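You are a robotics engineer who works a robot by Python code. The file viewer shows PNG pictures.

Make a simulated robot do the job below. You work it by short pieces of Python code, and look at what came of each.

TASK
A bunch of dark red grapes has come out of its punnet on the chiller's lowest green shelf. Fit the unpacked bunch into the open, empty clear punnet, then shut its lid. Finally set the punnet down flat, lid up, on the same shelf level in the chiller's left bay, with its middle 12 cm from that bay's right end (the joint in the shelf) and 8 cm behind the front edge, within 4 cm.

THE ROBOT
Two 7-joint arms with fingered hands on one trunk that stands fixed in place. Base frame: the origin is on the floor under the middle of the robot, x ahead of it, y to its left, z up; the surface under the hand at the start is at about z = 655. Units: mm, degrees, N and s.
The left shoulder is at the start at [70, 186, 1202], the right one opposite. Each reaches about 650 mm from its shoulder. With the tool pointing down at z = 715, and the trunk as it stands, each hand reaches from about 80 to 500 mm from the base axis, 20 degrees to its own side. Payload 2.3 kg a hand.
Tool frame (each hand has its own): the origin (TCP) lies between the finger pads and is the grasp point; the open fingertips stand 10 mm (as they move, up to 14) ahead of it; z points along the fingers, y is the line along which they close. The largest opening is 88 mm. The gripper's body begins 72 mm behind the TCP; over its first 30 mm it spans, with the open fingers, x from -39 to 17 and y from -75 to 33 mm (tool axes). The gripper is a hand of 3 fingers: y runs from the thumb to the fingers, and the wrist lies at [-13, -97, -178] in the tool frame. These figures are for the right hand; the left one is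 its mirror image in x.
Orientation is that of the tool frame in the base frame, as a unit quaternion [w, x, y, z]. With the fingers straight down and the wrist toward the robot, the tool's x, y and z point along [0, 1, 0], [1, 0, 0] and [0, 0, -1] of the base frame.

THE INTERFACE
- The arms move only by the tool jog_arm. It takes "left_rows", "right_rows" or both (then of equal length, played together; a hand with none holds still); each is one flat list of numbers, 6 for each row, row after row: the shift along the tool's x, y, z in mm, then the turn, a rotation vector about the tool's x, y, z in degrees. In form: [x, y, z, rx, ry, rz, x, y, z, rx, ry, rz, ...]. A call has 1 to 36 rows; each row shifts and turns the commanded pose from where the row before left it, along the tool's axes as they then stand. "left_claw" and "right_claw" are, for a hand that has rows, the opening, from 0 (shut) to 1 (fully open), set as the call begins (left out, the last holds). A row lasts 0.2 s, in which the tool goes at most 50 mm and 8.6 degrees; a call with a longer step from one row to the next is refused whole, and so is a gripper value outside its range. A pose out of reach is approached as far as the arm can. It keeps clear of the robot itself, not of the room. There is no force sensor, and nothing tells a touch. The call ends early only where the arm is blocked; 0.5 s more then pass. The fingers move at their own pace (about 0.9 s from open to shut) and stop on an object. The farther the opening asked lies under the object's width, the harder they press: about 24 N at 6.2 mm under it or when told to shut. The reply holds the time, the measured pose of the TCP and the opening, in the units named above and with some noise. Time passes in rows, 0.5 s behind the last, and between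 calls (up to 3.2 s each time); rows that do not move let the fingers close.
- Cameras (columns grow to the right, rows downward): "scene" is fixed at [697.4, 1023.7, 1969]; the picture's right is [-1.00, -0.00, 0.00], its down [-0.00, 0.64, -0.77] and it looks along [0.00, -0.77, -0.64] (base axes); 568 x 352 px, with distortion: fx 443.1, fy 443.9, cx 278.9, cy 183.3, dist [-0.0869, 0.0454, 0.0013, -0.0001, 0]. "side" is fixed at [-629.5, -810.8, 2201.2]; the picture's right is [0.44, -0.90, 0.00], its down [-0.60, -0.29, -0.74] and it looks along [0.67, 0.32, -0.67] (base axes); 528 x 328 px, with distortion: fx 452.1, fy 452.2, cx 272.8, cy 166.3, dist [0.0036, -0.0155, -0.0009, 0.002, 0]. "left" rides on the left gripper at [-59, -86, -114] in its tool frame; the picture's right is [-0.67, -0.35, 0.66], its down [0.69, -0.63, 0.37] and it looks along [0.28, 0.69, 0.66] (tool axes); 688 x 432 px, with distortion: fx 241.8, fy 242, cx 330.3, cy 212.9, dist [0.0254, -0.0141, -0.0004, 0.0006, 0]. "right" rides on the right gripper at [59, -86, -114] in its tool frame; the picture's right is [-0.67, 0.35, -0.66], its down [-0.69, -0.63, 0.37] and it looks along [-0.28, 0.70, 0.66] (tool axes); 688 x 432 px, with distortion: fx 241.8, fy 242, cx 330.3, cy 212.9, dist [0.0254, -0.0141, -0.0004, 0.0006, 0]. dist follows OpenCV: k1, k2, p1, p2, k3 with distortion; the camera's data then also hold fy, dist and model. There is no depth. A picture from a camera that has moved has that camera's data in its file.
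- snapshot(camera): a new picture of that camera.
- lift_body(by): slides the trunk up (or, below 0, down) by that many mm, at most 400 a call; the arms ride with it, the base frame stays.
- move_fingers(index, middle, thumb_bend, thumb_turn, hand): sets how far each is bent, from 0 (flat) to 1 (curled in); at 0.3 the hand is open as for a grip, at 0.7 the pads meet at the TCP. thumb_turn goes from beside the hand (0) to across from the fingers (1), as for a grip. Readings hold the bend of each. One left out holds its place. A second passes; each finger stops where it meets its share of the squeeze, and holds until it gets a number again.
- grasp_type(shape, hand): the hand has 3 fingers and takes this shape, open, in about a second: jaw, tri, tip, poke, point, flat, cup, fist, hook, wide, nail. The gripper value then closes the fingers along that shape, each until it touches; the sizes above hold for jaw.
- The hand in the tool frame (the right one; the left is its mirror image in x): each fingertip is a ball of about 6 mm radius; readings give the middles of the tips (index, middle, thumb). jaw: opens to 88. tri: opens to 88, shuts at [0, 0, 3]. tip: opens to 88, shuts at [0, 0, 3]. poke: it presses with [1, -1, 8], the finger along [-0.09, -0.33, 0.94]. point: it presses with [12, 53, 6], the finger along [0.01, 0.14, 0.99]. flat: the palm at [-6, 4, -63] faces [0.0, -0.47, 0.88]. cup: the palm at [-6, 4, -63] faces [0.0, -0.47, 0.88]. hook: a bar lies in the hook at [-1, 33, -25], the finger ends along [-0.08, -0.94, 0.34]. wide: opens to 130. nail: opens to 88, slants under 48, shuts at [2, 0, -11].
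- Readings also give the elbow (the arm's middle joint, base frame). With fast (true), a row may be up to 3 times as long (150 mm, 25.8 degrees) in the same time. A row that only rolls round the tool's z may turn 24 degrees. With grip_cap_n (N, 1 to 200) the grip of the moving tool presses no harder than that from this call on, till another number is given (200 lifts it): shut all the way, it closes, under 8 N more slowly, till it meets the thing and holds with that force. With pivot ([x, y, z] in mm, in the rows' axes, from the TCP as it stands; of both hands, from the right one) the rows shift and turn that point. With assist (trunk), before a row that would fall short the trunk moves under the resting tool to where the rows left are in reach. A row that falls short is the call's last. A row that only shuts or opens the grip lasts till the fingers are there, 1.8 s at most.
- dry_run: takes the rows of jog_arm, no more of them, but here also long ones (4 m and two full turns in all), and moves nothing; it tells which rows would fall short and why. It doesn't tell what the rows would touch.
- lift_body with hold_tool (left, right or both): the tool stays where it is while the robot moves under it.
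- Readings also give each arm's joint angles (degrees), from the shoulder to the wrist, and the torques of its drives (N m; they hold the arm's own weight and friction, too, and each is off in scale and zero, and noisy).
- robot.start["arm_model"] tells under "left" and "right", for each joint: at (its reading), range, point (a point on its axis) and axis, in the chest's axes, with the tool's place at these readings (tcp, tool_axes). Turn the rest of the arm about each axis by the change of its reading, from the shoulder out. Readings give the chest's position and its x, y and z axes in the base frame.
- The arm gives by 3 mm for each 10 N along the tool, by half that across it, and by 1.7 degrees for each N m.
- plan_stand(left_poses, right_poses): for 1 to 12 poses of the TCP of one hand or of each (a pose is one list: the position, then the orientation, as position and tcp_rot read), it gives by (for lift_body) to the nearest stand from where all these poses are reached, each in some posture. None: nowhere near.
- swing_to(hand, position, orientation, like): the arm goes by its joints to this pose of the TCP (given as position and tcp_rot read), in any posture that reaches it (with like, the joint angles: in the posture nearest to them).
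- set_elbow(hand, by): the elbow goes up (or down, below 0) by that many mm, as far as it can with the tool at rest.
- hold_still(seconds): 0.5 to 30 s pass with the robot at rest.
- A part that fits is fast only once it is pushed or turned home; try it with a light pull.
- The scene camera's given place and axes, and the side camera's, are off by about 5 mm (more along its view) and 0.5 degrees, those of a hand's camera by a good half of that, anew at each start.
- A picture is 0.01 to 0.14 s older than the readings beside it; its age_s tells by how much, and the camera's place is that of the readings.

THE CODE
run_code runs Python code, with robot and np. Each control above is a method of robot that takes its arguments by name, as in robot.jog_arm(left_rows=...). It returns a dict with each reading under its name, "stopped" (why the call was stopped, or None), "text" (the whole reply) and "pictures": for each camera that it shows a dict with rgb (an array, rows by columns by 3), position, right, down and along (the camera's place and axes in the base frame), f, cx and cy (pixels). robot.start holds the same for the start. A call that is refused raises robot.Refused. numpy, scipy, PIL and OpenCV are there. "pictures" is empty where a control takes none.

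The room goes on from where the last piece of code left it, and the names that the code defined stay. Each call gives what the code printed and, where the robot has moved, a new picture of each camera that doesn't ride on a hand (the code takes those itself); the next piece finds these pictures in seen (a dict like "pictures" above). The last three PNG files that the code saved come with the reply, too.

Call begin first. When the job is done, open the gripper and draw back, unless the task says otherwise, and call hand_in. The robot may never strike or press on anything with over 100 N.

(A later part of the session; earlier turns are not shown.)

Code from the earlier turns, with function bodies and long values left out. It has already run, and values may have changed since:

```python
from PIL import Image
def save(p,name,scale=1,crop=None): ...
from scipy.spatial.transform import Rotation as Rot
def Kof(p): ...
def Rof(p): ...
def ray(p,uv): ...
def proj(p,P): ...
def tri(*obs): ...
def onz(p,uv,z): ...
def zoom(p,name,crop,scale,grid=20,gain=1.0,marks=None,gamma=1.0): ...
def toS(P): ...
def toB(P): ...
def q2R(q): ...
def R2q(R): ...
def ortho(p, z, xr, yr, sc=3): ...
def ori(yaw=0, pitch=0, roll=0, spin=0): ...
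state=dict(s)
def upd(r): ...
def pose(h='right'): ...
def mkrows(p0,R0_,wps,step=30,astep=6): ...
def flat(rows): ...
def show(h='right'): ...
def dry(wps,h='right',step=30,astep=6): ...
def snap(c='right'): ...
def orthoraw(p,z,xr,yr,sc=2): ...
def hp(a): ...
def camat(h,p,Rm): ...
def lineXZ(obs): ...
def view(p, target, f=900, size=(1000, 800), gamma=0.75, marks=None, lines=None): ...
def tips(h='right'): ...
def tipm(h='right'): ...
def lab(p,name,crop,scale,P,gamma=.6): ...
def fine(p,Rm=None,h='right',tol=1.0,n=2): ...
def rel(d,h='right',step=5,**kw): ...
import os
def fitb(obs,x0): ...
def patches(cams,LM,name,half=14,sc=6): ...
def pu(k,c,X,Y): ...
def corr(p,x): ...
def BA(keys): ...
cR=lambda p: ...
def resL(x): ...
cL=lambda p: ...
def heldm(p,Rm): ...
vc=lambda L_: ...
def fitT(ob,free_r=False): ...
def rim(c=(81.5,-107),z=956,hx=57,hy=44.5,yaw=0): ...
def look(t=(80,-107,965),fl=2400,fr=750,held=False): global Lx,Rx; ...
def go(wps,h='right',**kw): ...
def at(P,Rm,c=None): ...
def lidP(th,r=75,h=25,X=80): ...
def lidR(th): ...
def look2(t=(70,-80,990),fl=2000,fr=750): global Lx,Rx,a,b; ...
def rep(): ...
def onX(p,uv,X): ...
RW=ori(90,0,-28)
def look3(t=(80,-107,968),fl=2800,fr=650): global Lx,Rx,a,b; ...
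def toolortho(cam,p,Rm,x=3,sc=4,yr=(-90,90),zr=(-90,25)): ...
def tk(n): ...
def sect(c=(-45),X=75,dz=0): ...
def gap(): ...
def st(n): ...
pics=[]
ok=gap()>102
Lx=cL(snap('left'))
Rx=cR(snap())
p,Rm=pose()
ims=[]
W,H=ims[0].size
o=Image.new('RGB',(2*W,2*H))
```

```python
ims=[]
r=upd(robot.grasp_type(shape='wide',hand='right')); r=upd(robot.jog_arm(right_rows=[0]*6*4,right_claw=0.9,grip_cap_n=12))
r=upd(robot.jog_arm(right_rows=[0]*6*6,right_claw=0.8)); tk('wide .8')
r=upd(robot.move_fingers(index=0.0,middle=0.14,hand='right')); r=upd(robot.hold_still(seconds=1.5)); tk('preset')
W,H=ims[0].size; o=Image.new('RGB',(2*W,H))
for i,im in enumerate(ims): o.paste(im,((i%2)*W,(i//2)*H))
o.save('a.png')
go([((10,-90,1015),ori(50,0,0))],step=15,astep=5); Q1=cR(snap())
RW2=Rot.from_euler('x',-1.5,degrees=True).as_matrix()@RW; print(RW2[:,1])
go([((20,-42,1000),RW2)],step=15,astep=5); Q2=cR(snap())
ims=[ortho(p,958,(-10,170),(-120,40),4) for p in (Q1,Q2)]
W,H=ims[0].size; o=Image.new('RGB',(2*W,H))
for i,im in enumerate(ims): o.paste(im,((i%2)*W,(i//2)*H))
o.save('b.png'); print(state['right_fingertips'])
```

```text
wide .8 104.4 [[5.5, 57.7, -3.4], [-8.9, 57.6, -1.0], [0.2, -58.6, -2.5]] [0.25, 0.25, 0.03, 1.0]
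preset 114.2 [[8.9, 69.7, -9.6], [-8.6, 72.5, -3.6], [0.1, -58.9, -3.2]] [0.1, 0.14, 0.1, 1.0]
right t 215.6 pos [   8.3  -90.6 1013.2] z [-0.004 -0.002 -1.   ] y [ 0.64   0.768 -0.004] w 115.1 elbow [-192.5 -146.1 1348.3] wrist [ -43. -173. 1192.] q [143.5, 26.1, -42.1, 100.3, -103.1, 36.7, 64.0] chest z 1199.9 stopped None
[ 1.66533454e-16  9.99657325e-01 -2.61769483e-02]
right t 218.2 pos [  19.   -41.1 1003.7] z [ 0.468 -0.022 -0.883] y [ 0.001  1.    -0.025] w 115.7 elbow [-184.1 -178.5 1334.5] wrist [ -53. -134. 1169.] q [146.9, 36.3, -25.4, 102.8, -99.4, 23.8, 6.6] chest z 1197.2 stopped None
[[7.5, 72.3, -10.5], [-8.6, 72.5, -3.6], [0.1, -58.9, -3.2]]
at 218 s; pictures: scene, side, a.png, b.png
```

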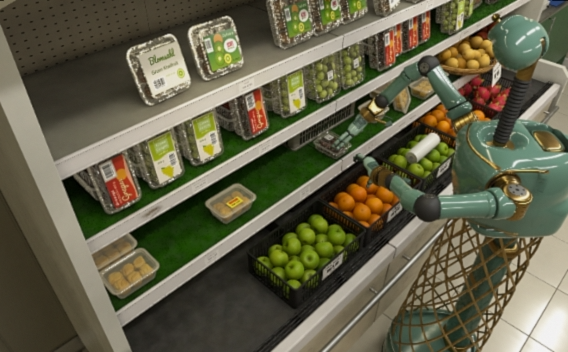

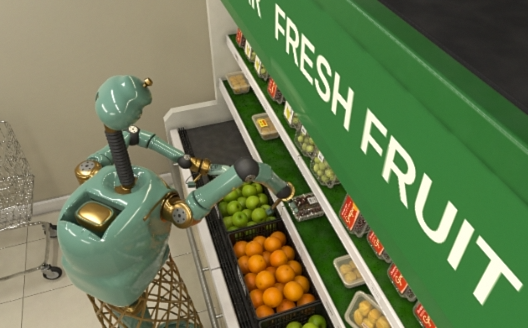

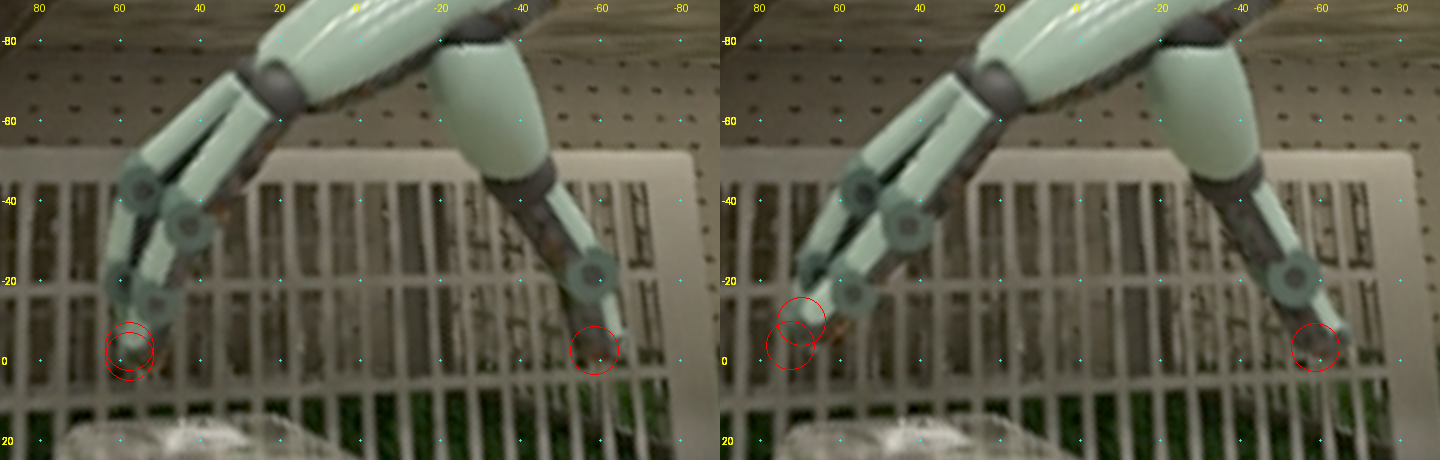

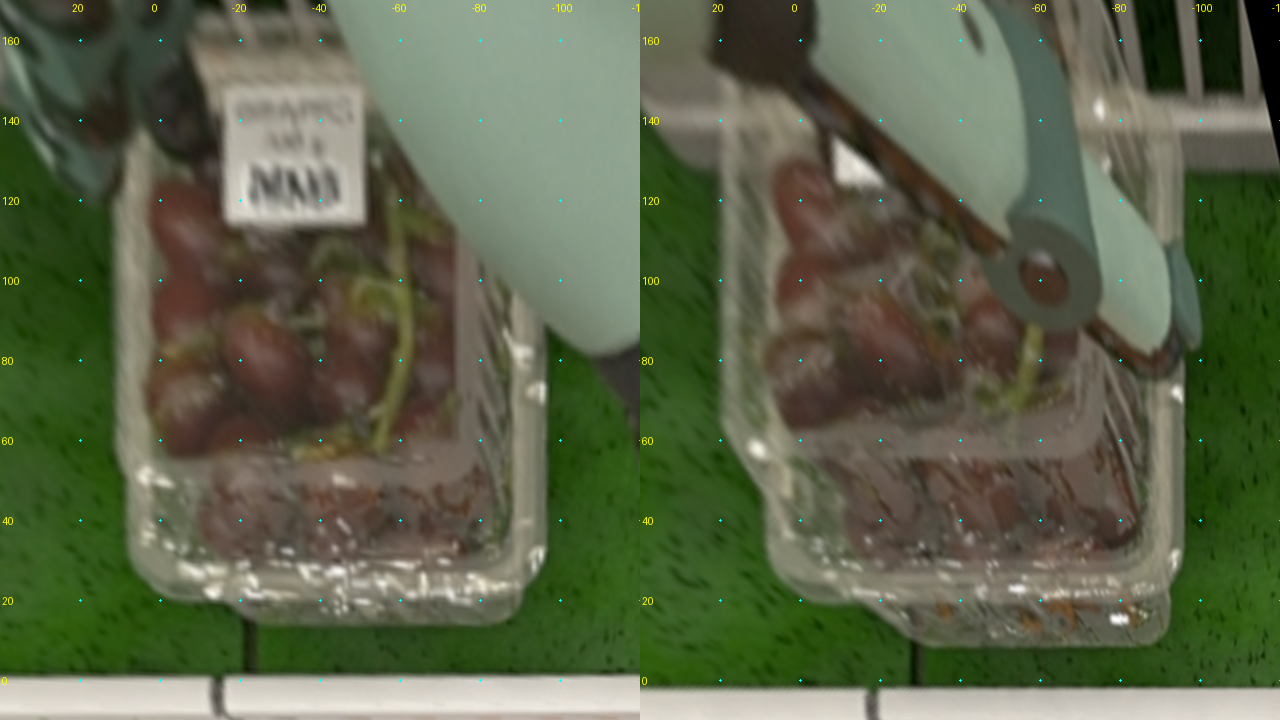

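```python
r=upd(robot.jog_arm(right_rows=[0]*6,grip_cap_n=200))
for i in range(2):
    r=upd(robot.move_fingers(index=0.0,middle=0.12,thumb_bend=0.14,thumb_turn=1.0,hand='right')); print(state['right_fingertips'],state['right_bend'])
RW2=Rot.from_euler('x',-2,degrees=True).as_matrix()@RW
go([((70,-48.5,985),RW2),((84,-48.5,962),RW2)],step=7); st('above')
fine((85,-48.5,956),RW2); st('956')
go([((85,-48.5,950),None)],step=1.5); st('950'); print(tips().round(1))
Lx=cL(snap('left')); Rx=cR(snap()); view(Lx,(80,-45,968),f=2400,marks=tipm()).save('a.png'); view(Rx,(80,-45,968),f=600).save('b.png')
```

```text
[[10.2, 81.3, -20.2], [-9.1, 75.5, -5.3], [1.1, -57.5, -2.3]] [0.0, 0.12, 0.28, 0.96]
[[9.7, 81.2, -20.9], [-9.1, 75.5, -5.3], [1.3, -60.6, -3.3]] [0.0, 0.12, 0.2, 1.0]
right t 223.8 pos [ 86.3 -48.2 960.5] z [ 0.472 -0.033 -0.881] y [ 0.002  0.999 -0.036] w 128.5 elbow [-146.7 -146.6 1274.1] wrist [  14. -139. 1127.] q [121.8, 37.2, -21.5, 73.1, -106.4, 36.4, 22.8] chest z 1197.2 stopped None
above t 223.8 [ 86.3 -48.2 960.5] gap 136.1 [[9.7, 81.2, -20.9], [-9.1, 75.5, -5.3], [1.3, -60.6, -3.3]] [5.06, -2.2, 0.42, -2.09, 0.24, 0.29, 0.07]
956 t 224.8 [ 83.9 -47.  954.4] gap 136.1 [[10.7, 81.7, -20.3], [-9.1, 75.5, -5.3], [1.3, -60.6, -3.3]] [5.15, -1.86, 0.61, -1.89, 0.19, 0.33, 0.06]
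right t 226.0 pos [ 82.6 -48.5 949.4] z [ 0.47  -0.031 -0.882] y [-0.     0.999 -0.035] w 128.7 elbow [-148.8 -149.9 1266.8] wrist [  10. -140. 1116.] q [120.4, 38.3, -19.8, 73.8, -104.8, 35.1, 19.7] chest z 1197.2 stopped None
950 t 226.0 [ 82.6 -48.5 949.4] gap 136.1 [[9.5, 80.6, -20.7], [-9.1, 75.5, -5.3], [1.3, -60.6, -3.3]] [5.26, -1.73, 0.51, -1.85, 0.26, 0.23, 0.03]
[[  64.4   32.5  960.3]
 [  88.1   27.3  955.7]
 [  79.9 -109.   953.8]]
at 226 s; pictures: scene, side, a.png, b.png
```

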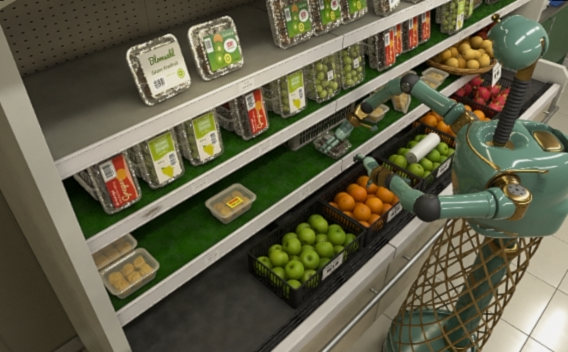

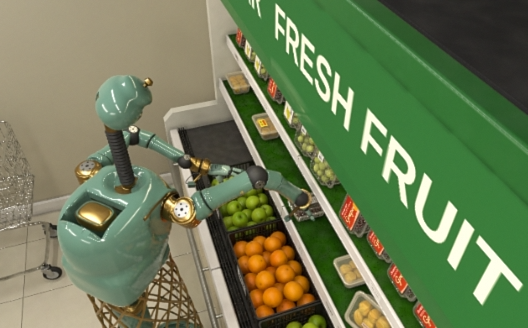

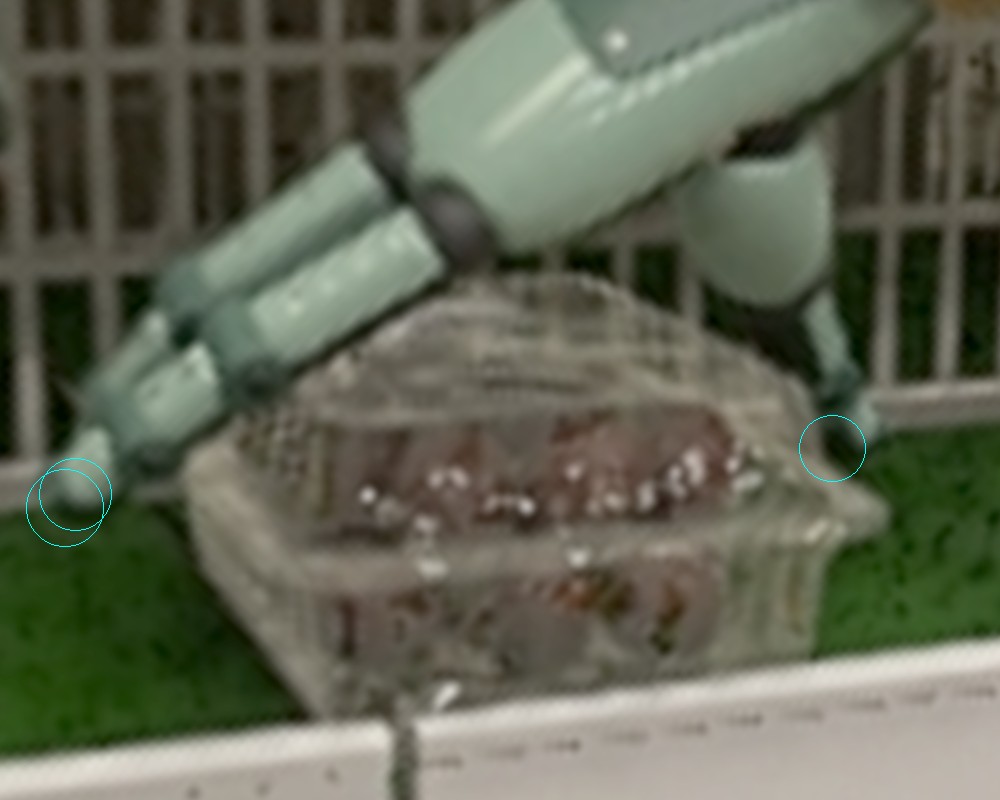

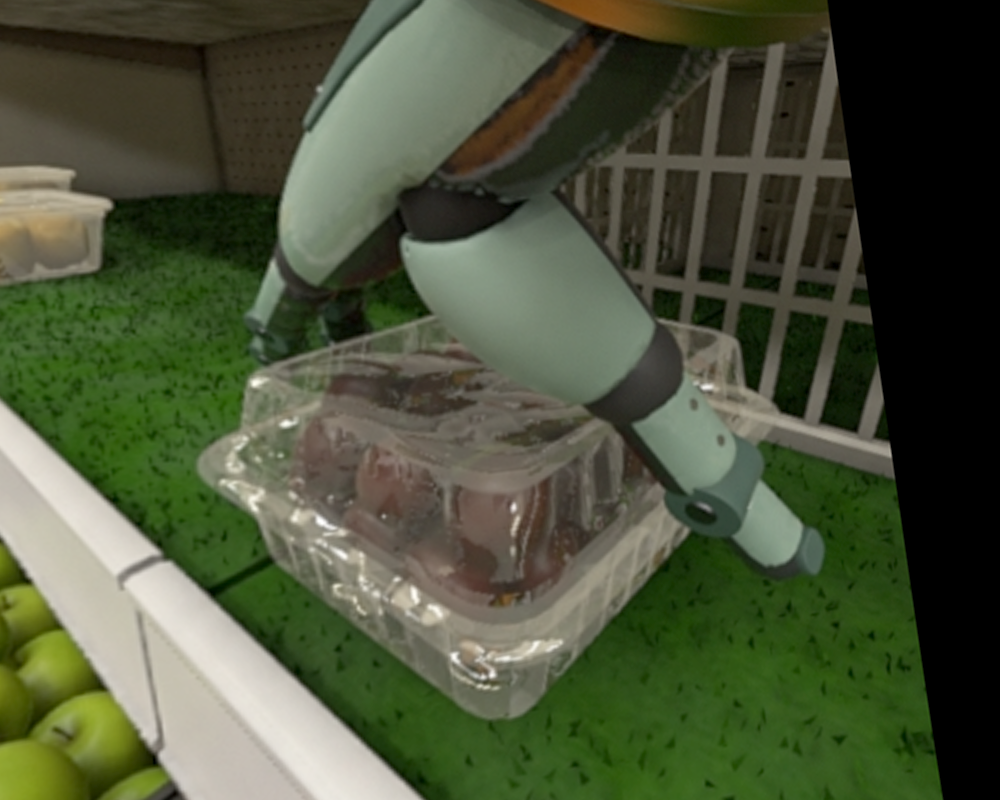

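```python
rel((3,0,-0.5),step=1.5,quiet=True); st('adj')
r=upd(robot.move_fingers(middle=0.2,thumb_bend=0.22,hand='right')); st('near')
r=upd(robot.jog_arm(right_rows=[0]*6,grip_cap_n=16))
r=upd(robot.move_fingers(middle=0.42,thumb_bend=0.42,hand='right')); st('closed'); print(tips().round(1),state['right_bend'])
Lx=cL(snap('left')); Rx=cR(snap()); view(Lx,(80,-45,968),f=2400,marks=tipm()).save('a.png'); view(Rx,(80,-45,968),f=600).save('b.png')
```

```text
adj t 226.9 [ 87.3 -49.3 950.3] gap 136.1 [[9.5, 80.6, -20.7], [-9.1, 75.5, -5.3], [1.3, -60.6, -3.3]] [5.12, -2.59, 0.37, -2.01, 0.21, 0.29, 0.07]
near t 228.1 [ 87.3 -49.7 950.5] gap 119.6 [[9.5, 80.6, -20.7], [-9.0, 62.3, -0.1], [0.7, -57.3, 0.2]] [5.87, -1.92, -0.08, -1.55, 0.25, 0.05, 0.0]
closed t 229.7 [ 86.8 -50.3 949.9] gap 116.1 [[9.5, 80.6, -20.7], [-10.6, 63.4, 0.5], [1.3, -52.7, 0.6]] [4.86, -2.15, 0.15, -0.89, 0.17, 0.25, 0.22]
[[  68.6   30.7  961. ]
 [  96.4   13.2  952.2]
 [  86.  -103.   950.6]] [0.0, 0.21, 0.18, 0.99]
at 230 s; pictures: scene, side, a.png, b.png
```

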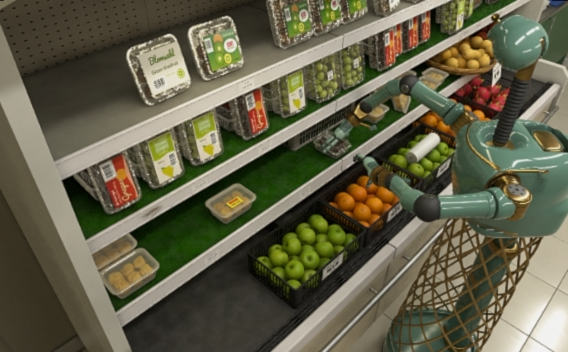

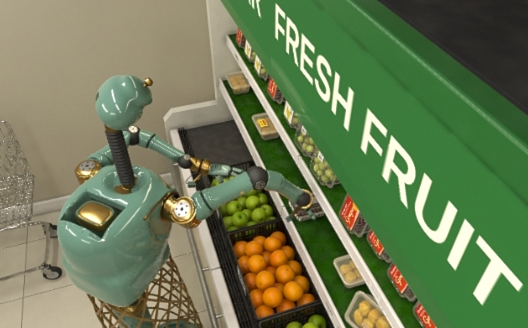

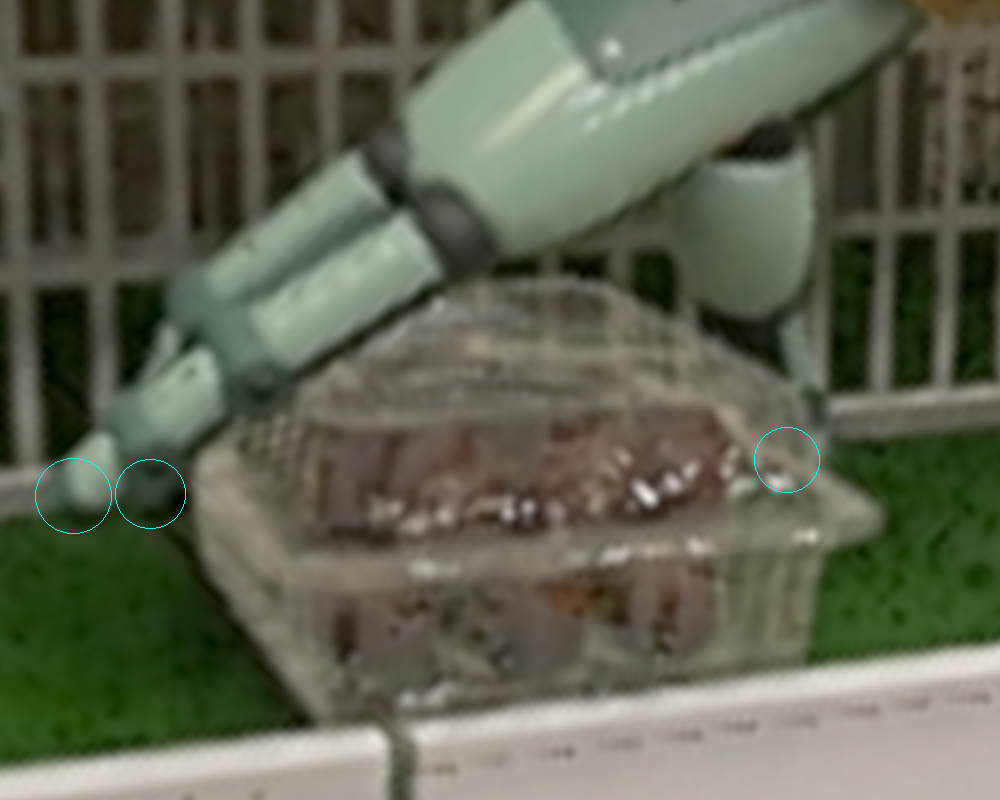

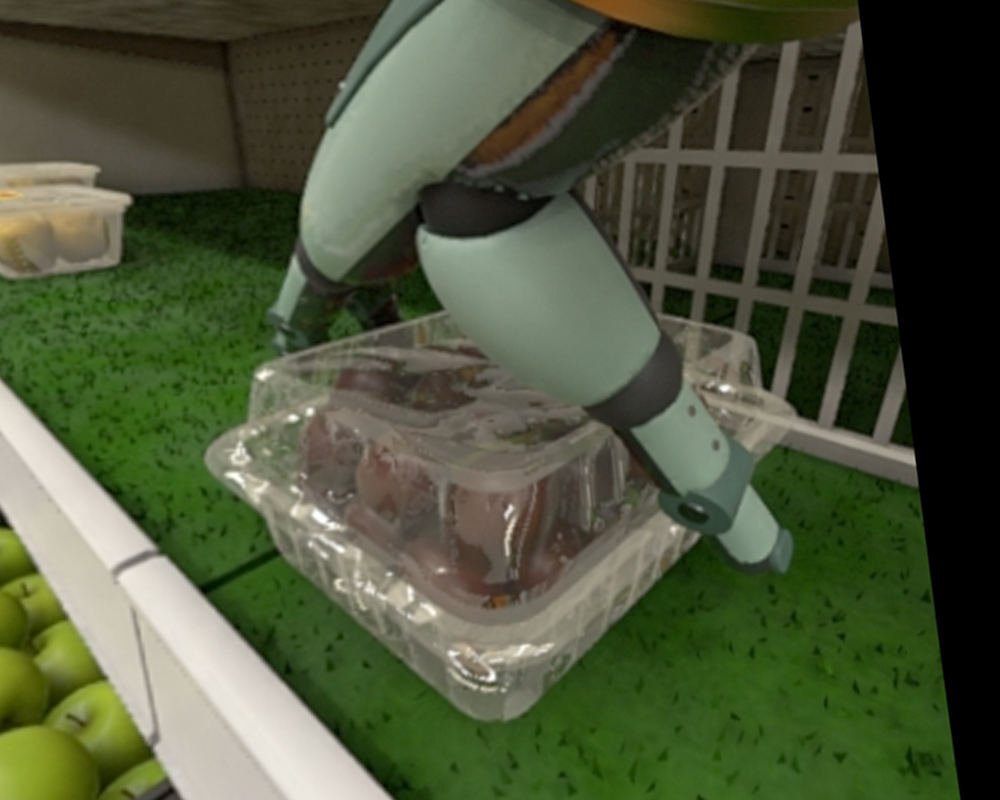

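```python
H0=snap()
rel((0,0,16),step=2.5,quiet=True); st('lift')
H1=snap(); Lx=cL(snap('left')); view(Lx,(80,-45,968),f=2400,marks=tipm()).save('a.png')
def pair(ps,name):
    o=Image.new('RGB',(600*len(ps),900))
    for i,pp in enumerate(ps):
        zoom(pp,'t.png',(160,70,400,430),2.5,gamma=.7); o.paste(Image.open('t.png'),(600*i,0))
    os.remove('t.png'); o.save(name)
pair([H0,H1],'b.png')
```

```text
lift t 231.4 [ 87.8 -50.5 965.7] gap 114.4 [[9.5, 80.6, -20.7], [-11.2, 60.7, 0.5], [8.9, -53.7, -0.5]] [5.98, -2.77, 0.62, -2.71, 0.42, 0.38, 0.05]
at 231 s; pictures: scene, side, a.png, b.png
```

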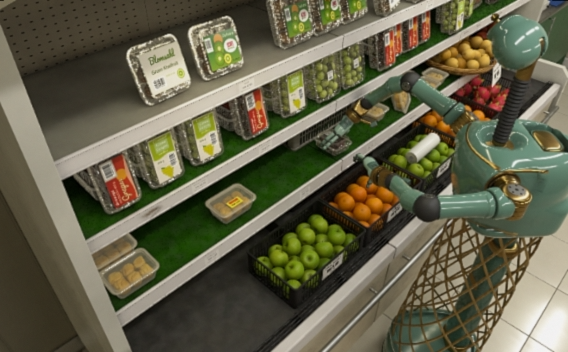

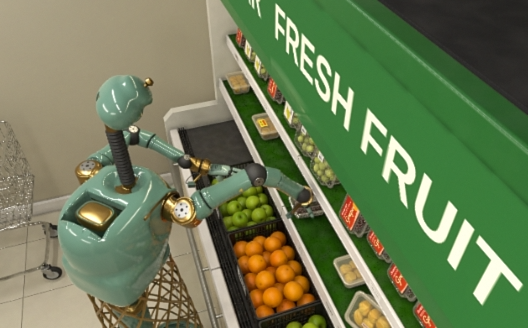

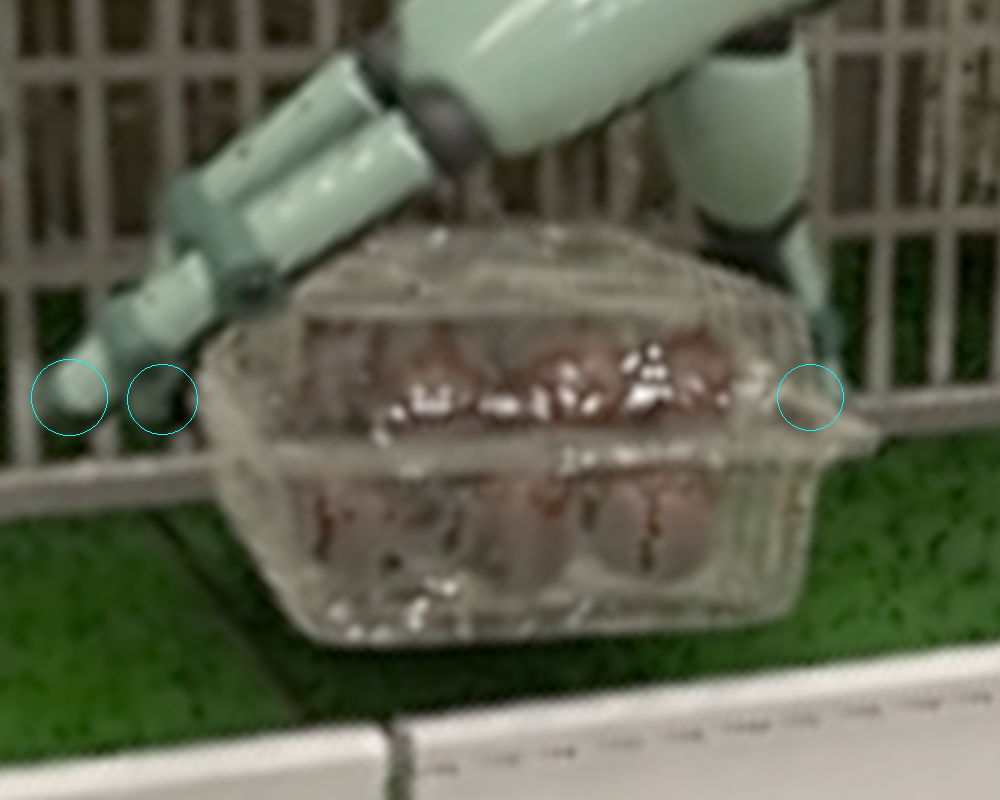

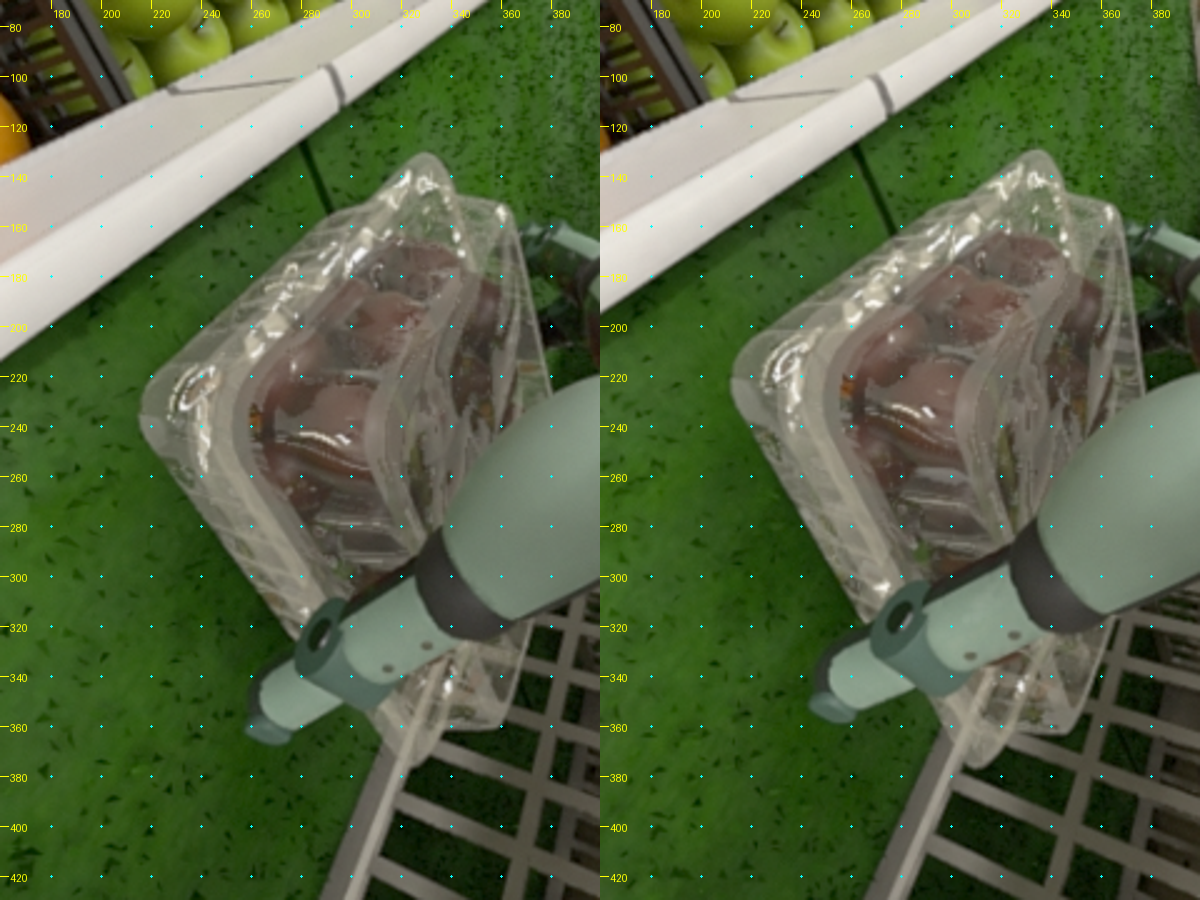

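```python
st('start')
if gap()>108:
    for Y in (-35,-5,35,75,112):
        r=go([((86,Y,967),None)],step=10,quiet=True); st('Y%d'%Y)
        if gap()<106 or r['stopped'] or state['right_joint torques'][5]>1.2: print('slipped/stopped'); break
H2=snap(); Lx=cL(snap('left')); p,_=pose(); pair([H1,H2],'b.png'); Rx=cR(H2)
view(Rx,(80,p[1],968),f=600).save('a.png')
```

```text
start t 231.4 [ 87.8 -50.5 965.7] gap 114.4 [[9.5, 80.6, -20.7], [-11.2, 60.7, 0.5], [8.9, -53.7, -0.5]] [5.98, -2.77, 0.62, -2.71, 0.42, 0.38, 0.05]
Y-35 t 232.3 [ 87.8 -35.5 966.8] gap 114.4 [[9.5, 80.6, -20.7], [-11.2, 60.7, 0.5], [8.9, -53.7, -0.5]] [6.63, -1.97, 0.34, -2.65, 0.35, 0.41, 0.0]
Y-5 t 233.6 [ 84.1  -3.8 967.9] gap 114.4 [[9.5, 80.6, -20.7], [-11.2, 60.7, 0.5], [8.9, -53.7, -0.5]] [6.76, -2.09, 0.61, -2.57, 0.4, 0.38, 0.08]
Y35 t 235.0 [ 85.5  33.7 966.1] gap 114.4 [[9.5, 80.6, -20.7], [-11.2, 60.7, 0.5], [8.9, -53.7, -0.5]] [8.03, -1.06, 0.35, -2.34, 0.44, 0.27, -0.01]
Y75 t 236.6 [ 86.9  75.1 968.7] gap 114.4 [[9.5, 80.6, -20.7], [-11.2, 60.7, 0.5], [8.9, -53.7, -0.5]] [8.14, -0.59, 0.04, -2.97, 0.4, 0.14, 0.02]
Y112 t 238.0 [ 86.4 112.3 968. ] gap 114.4 [[9.5, 80.6, -20.7], [-11.2, 60.7, 0.5], [8.9, -53.7, -0.5]] [9.11, -0.1, -0.08, -2.64, 0.48, -0.03, -0.02]
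at 238 s; pictures: scene, side, b.png, a.png
```

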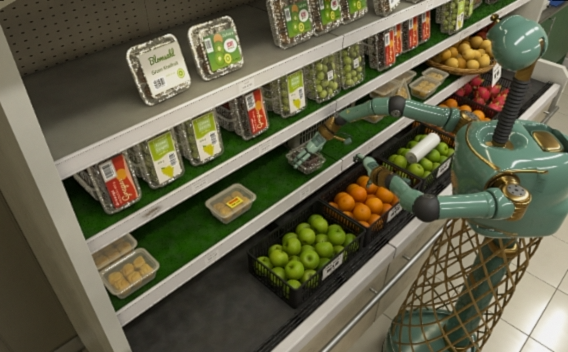

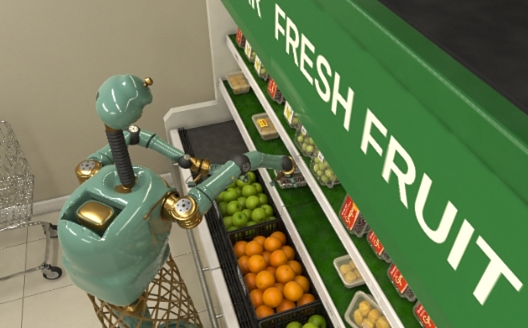

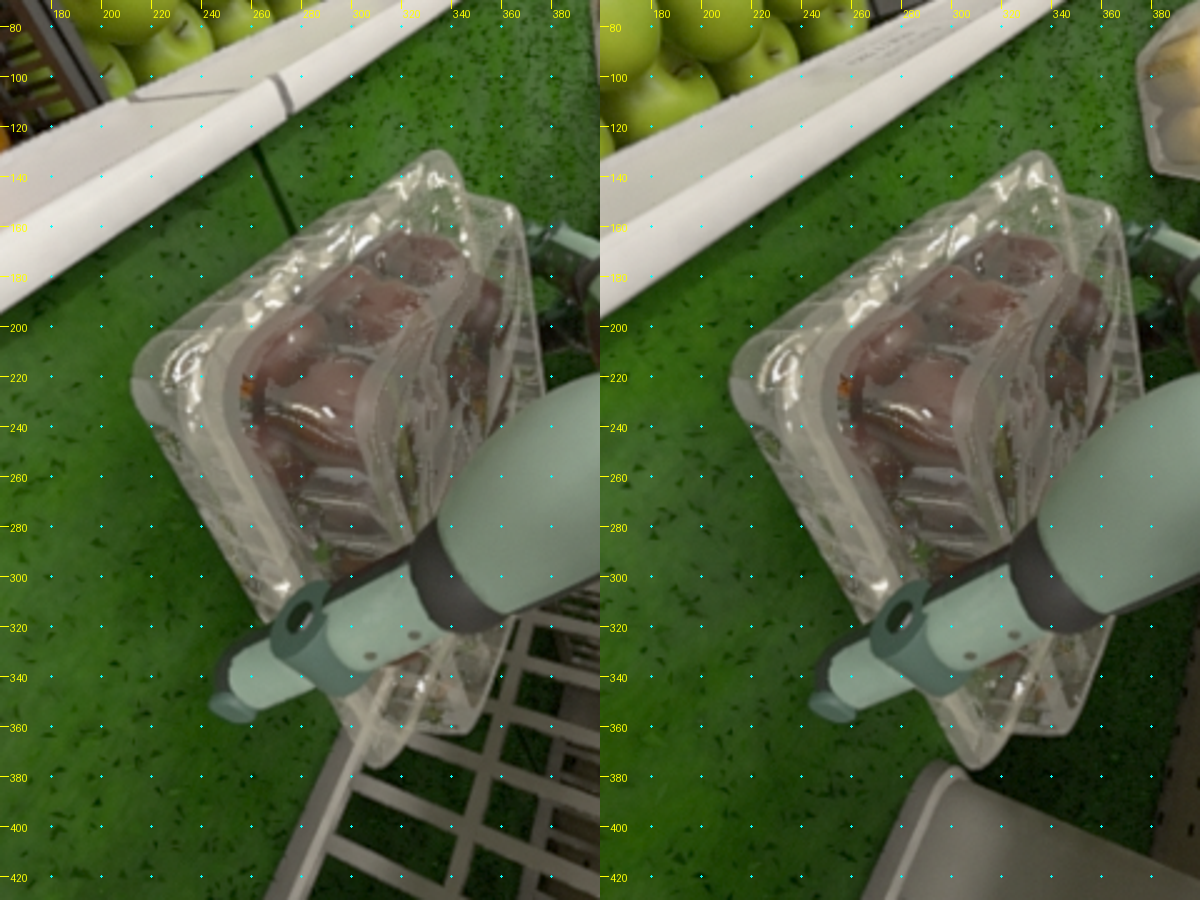

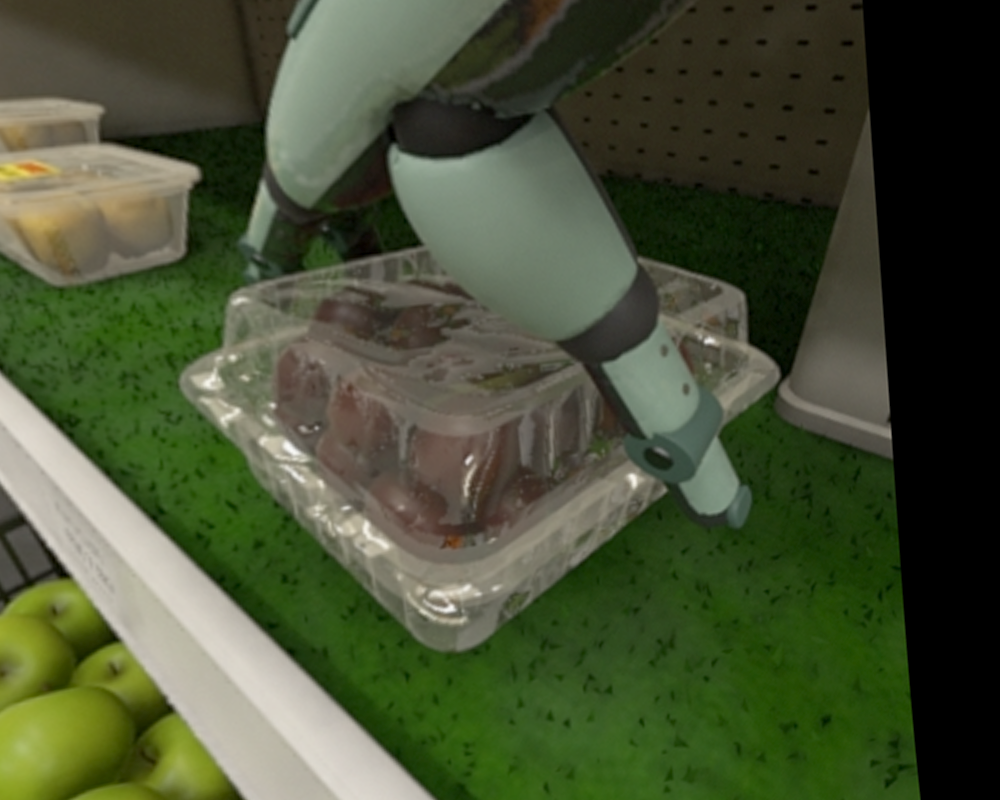

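```python
go([((86,114.5,957),None)],step=2.5,quiet=True); st('957')
for i in range(4):
    rel((0,0,-2),step=1,quiet=True); st('down')
    if pose()[0][2]<950.5 or state['right_joint torques'][0]<7.0: break
H3=snap(); pair([H0,H3],'b.png')
```

```text
957 t 240.0 [ 84.1 116.8 956.3] gap 114.4 [[9.5, 80.6, -20.7], [-11.2, 60.7, 0.5], [8.9, -53.7, -0.5]] [8.78, -0.13, -0.23, -2.76, 0.44, 0.0, 0.05]
down t 240.7 [ 84.4 114.4 952.7] gap 114.4 [[9.5, 80.6, -20.7], [-11.2, 60.7, 0.5], [8.9, -53.7, -0.5]] [8.49, -0.93, -0.4, -2.98, 0.4, -0.06, 0.08]
down t 241.4 [ 85.  114.4 954.3] gap 113.6 [[9.5, 80.6, -20.7], [-11.2, 60.7, 0.5], [7.5, -52.9, 0.2]] [7.3, -0.81, -0.41, -2.39, 0.28, 0.2, 0.1]
down t 241.9 [ 85.3 113.7 951.8] gap 113.6 [[9.5, 80.6, -20.7], [-11.2, 60.7, 0.5], [7.5, -52.9, 0.2]] [5.92, 0.11, -0.48, -1.65, 0.11, 0.2, 0.11]
at 242 s; pictures: scene, side, b.png
```

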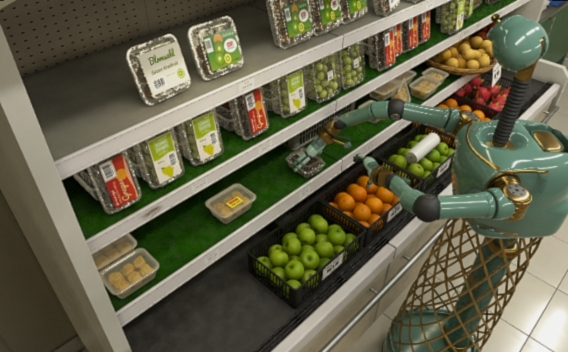

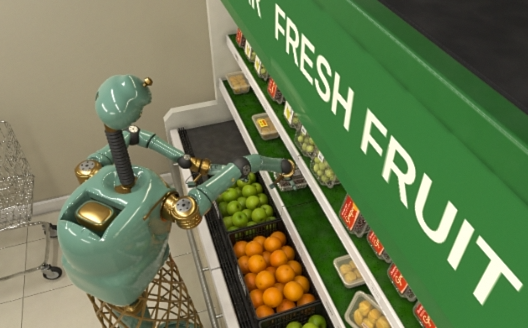

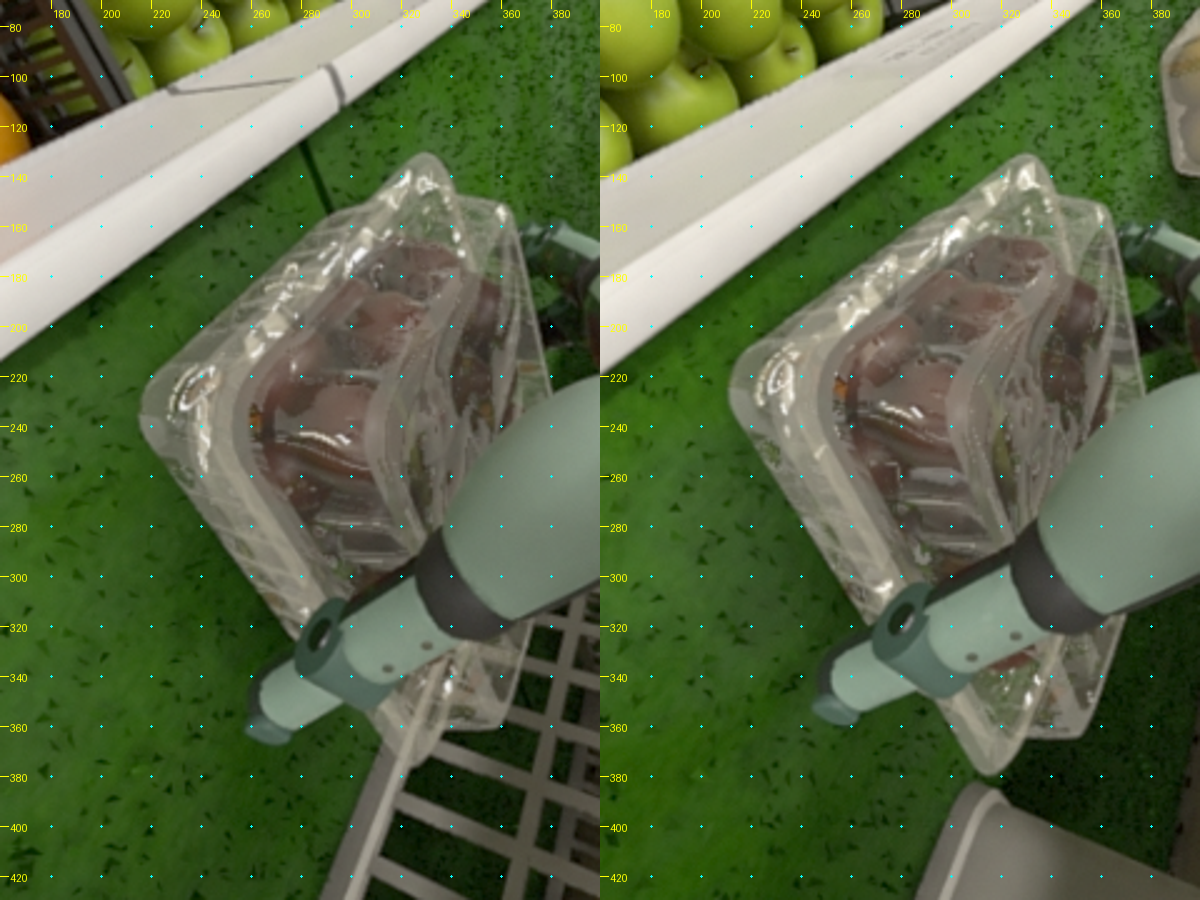

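```python
r=upd(robot.move_fingers(middle=0.1,thumb_bend=0.08,thumb_turn=1.0,hand='right')); st('open')
r=upd(robot.jog_arm(right_rows=[0]*6,grip_cap_n=200))
r=upd(robot.move_fingers(index=0.0,middle=0.1,thumb_bend=0.05,hand='right')); st('open2'); print(tips().round(1))
if gap()>128:
    rel((-4,0,12),step=3,quiet=True); st('up')
    p,_=pose(); go([(p+[-14,0,18],None),(p+[-55,0,40],None)],step=7); st('back')
Rx=cR(snap()); view(Rx,(80,118,960),f=700).save('a.png')
```

```text
open t 243.0 [ 85.  113.7 950.2] gap 139.7 [[9.5, 80.6, -20.7], [-8.9, 77.4, -5.4], [2.0, -62.3, -2.8]] [7.0, 0.12, -0.26, -2.33, 0.27, 0.02, 0.03]
open2 t 244.2 [ 85.1 113.8 950.2] gap 140.6 [[9.5, 80.6, -20.7], [-8.9, 77.4, -5.4], [1.0, -63.2, -4.5]] [7.59, -0.31, -0.31, -2.12, 0.27, 0.02, 0.05]
[[ 66.9 194.8 961.3]
 [ 90.4 191.5 956.5]
 [ 82.1  50.7 955.9]]
up t 245.6 [ 81.8 113.2 960.6] gap 141.2 [[9.5, 80.6, -20.7], [-8.9, 77.4, -5.4], [1.1, -63.8, -5.0]] [7.65, -0.92, -0.52, -2.33, 0.18, 0.09, 0.07]
right t 248.6 pos [  26.6  113.5 1000.6] z [ 0.468 -0.03  -0.883] y [ 0.001  0.999 -0.034] w 131.4 elbow [-195.   -62.  1306.4] wrist [ -45.   22. 1167.] q [125.9, 12.3, -9.6, 81.4, -98.7, 19.2, 36.3] chest z 1194.5 stopped None
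back t 248.6 [  26.6  113.5 1000.6] gap 141.2 [[9.5, 80.6, -20.7], [-8.9, 77.4, -5.4], [1.1, -63.8, -5.0]] [6.39, -1.24, 0.2, -2.02, 0.18, 0.16, 0.05]
at 249 s; pictures: scene, side, a.png
```

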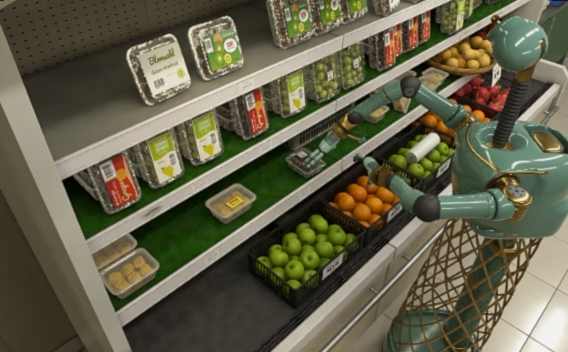

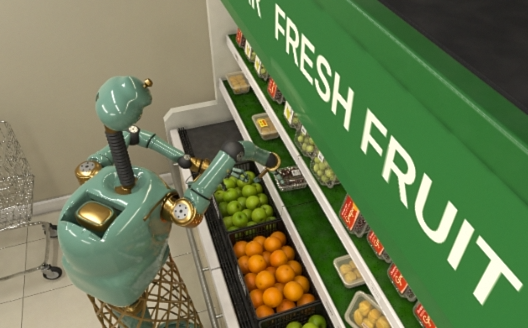

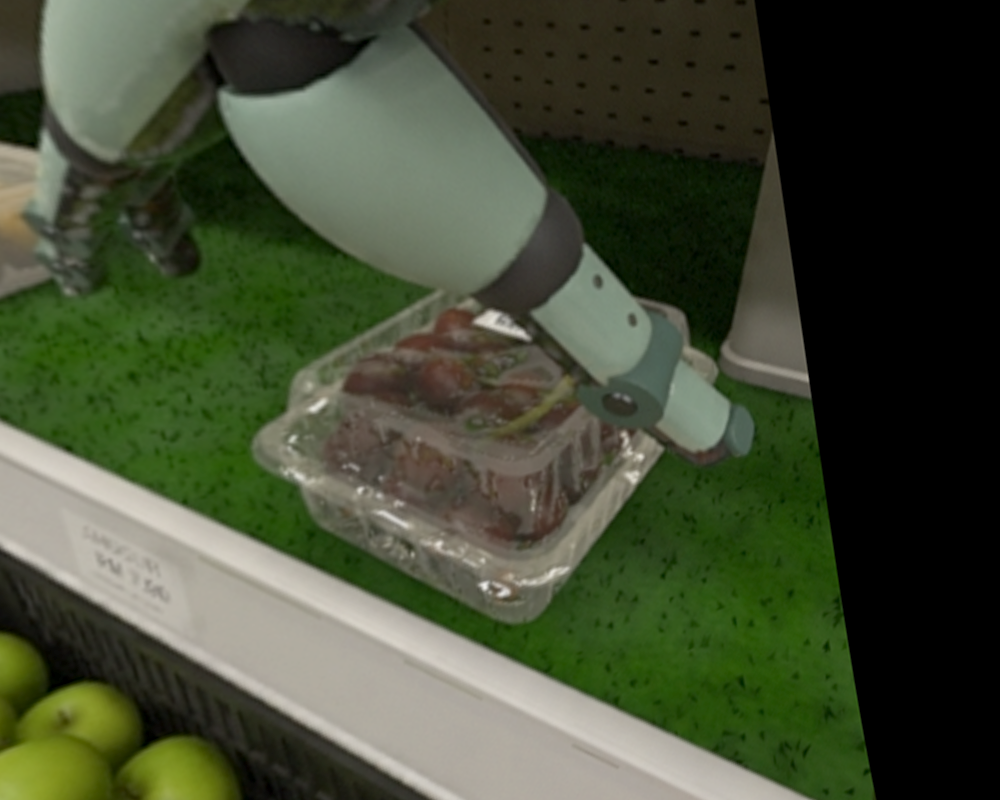

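```python
go([((-200,150,1120),ori(5,20)),((-235,200,1205),ori(40,3))],'left',step=20,astep=5)
go([((-10,100,1020),RW)],step=12,quiet=True)
r=upd(robot.grasp_type(shape='jaw',hand='right'))
go([((0,40,1030),ori(45,0,0))],step=15,astep=5); F1=cR(snap())
r=upd(robot.grasp_type(shape='fist',hand='right'))
RV=ori(20,0,-50)
dry([((-40,35,1005),RV),((-38,30,952),RV)])
go([((-40,35,1005),RV),((-38,30,952),RV)],step=15,astep=5); F2=cR(snap())
ortho(F1,958,(-30,180),(-40,200),4).save('a.png')
v3=view(F2,(40,118,962),f=1500,size=(1300,800),gamma=.8); v3.save('b.png')
```

```text
left t 252.1 pos [-233.9  200.9 1207.1] z [ 0.037  0.032 -0.999] y [0.77  0.636 0.049] w 87.8 elbow [-538.1  183.1 1397.6] wrist [-324.  143. 1380.] q [150.8, 2.3, 58.4, 86.2, 117.0, 59.6, -113.2] chest z 1201.3 stopped None
right t 258.1 pos [   1.8   39.  1030.5] z [ 0.002 -0.002 -1.   ] y [0.708 0.706 0.   ] w 79.7 elbow [-183.1 -160.5 1339.9] wrist [ -58.  -38. 1209.] q [143.5, 34.8, -0.3, 96.9, -55.0, -11.1, 20.7] chest z 1203.6 stopped None
every row is in reach
right fingertips at the last pose, as now bent (base frame): [[449.0, -248.0, 978.0], [444.0, -255.0, 987.0], [462.0, -271.0, 948.0]]
right t 264.2 pos [-40.   31.9 954.4] z [ 0.264 -0.721 -0.641] y [ 0.938  0.346 -0.002] w 80.7 elbow [-239.    20.6 1256.6] wrist [-175.  119. 1079.] q [110.7, -8.7, 5.0, 85.1, -84.8, -59.9, 87.4] chest z 1202.8 stopped None
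at 264 s; pictures: scene, side, a.png, b.png
```

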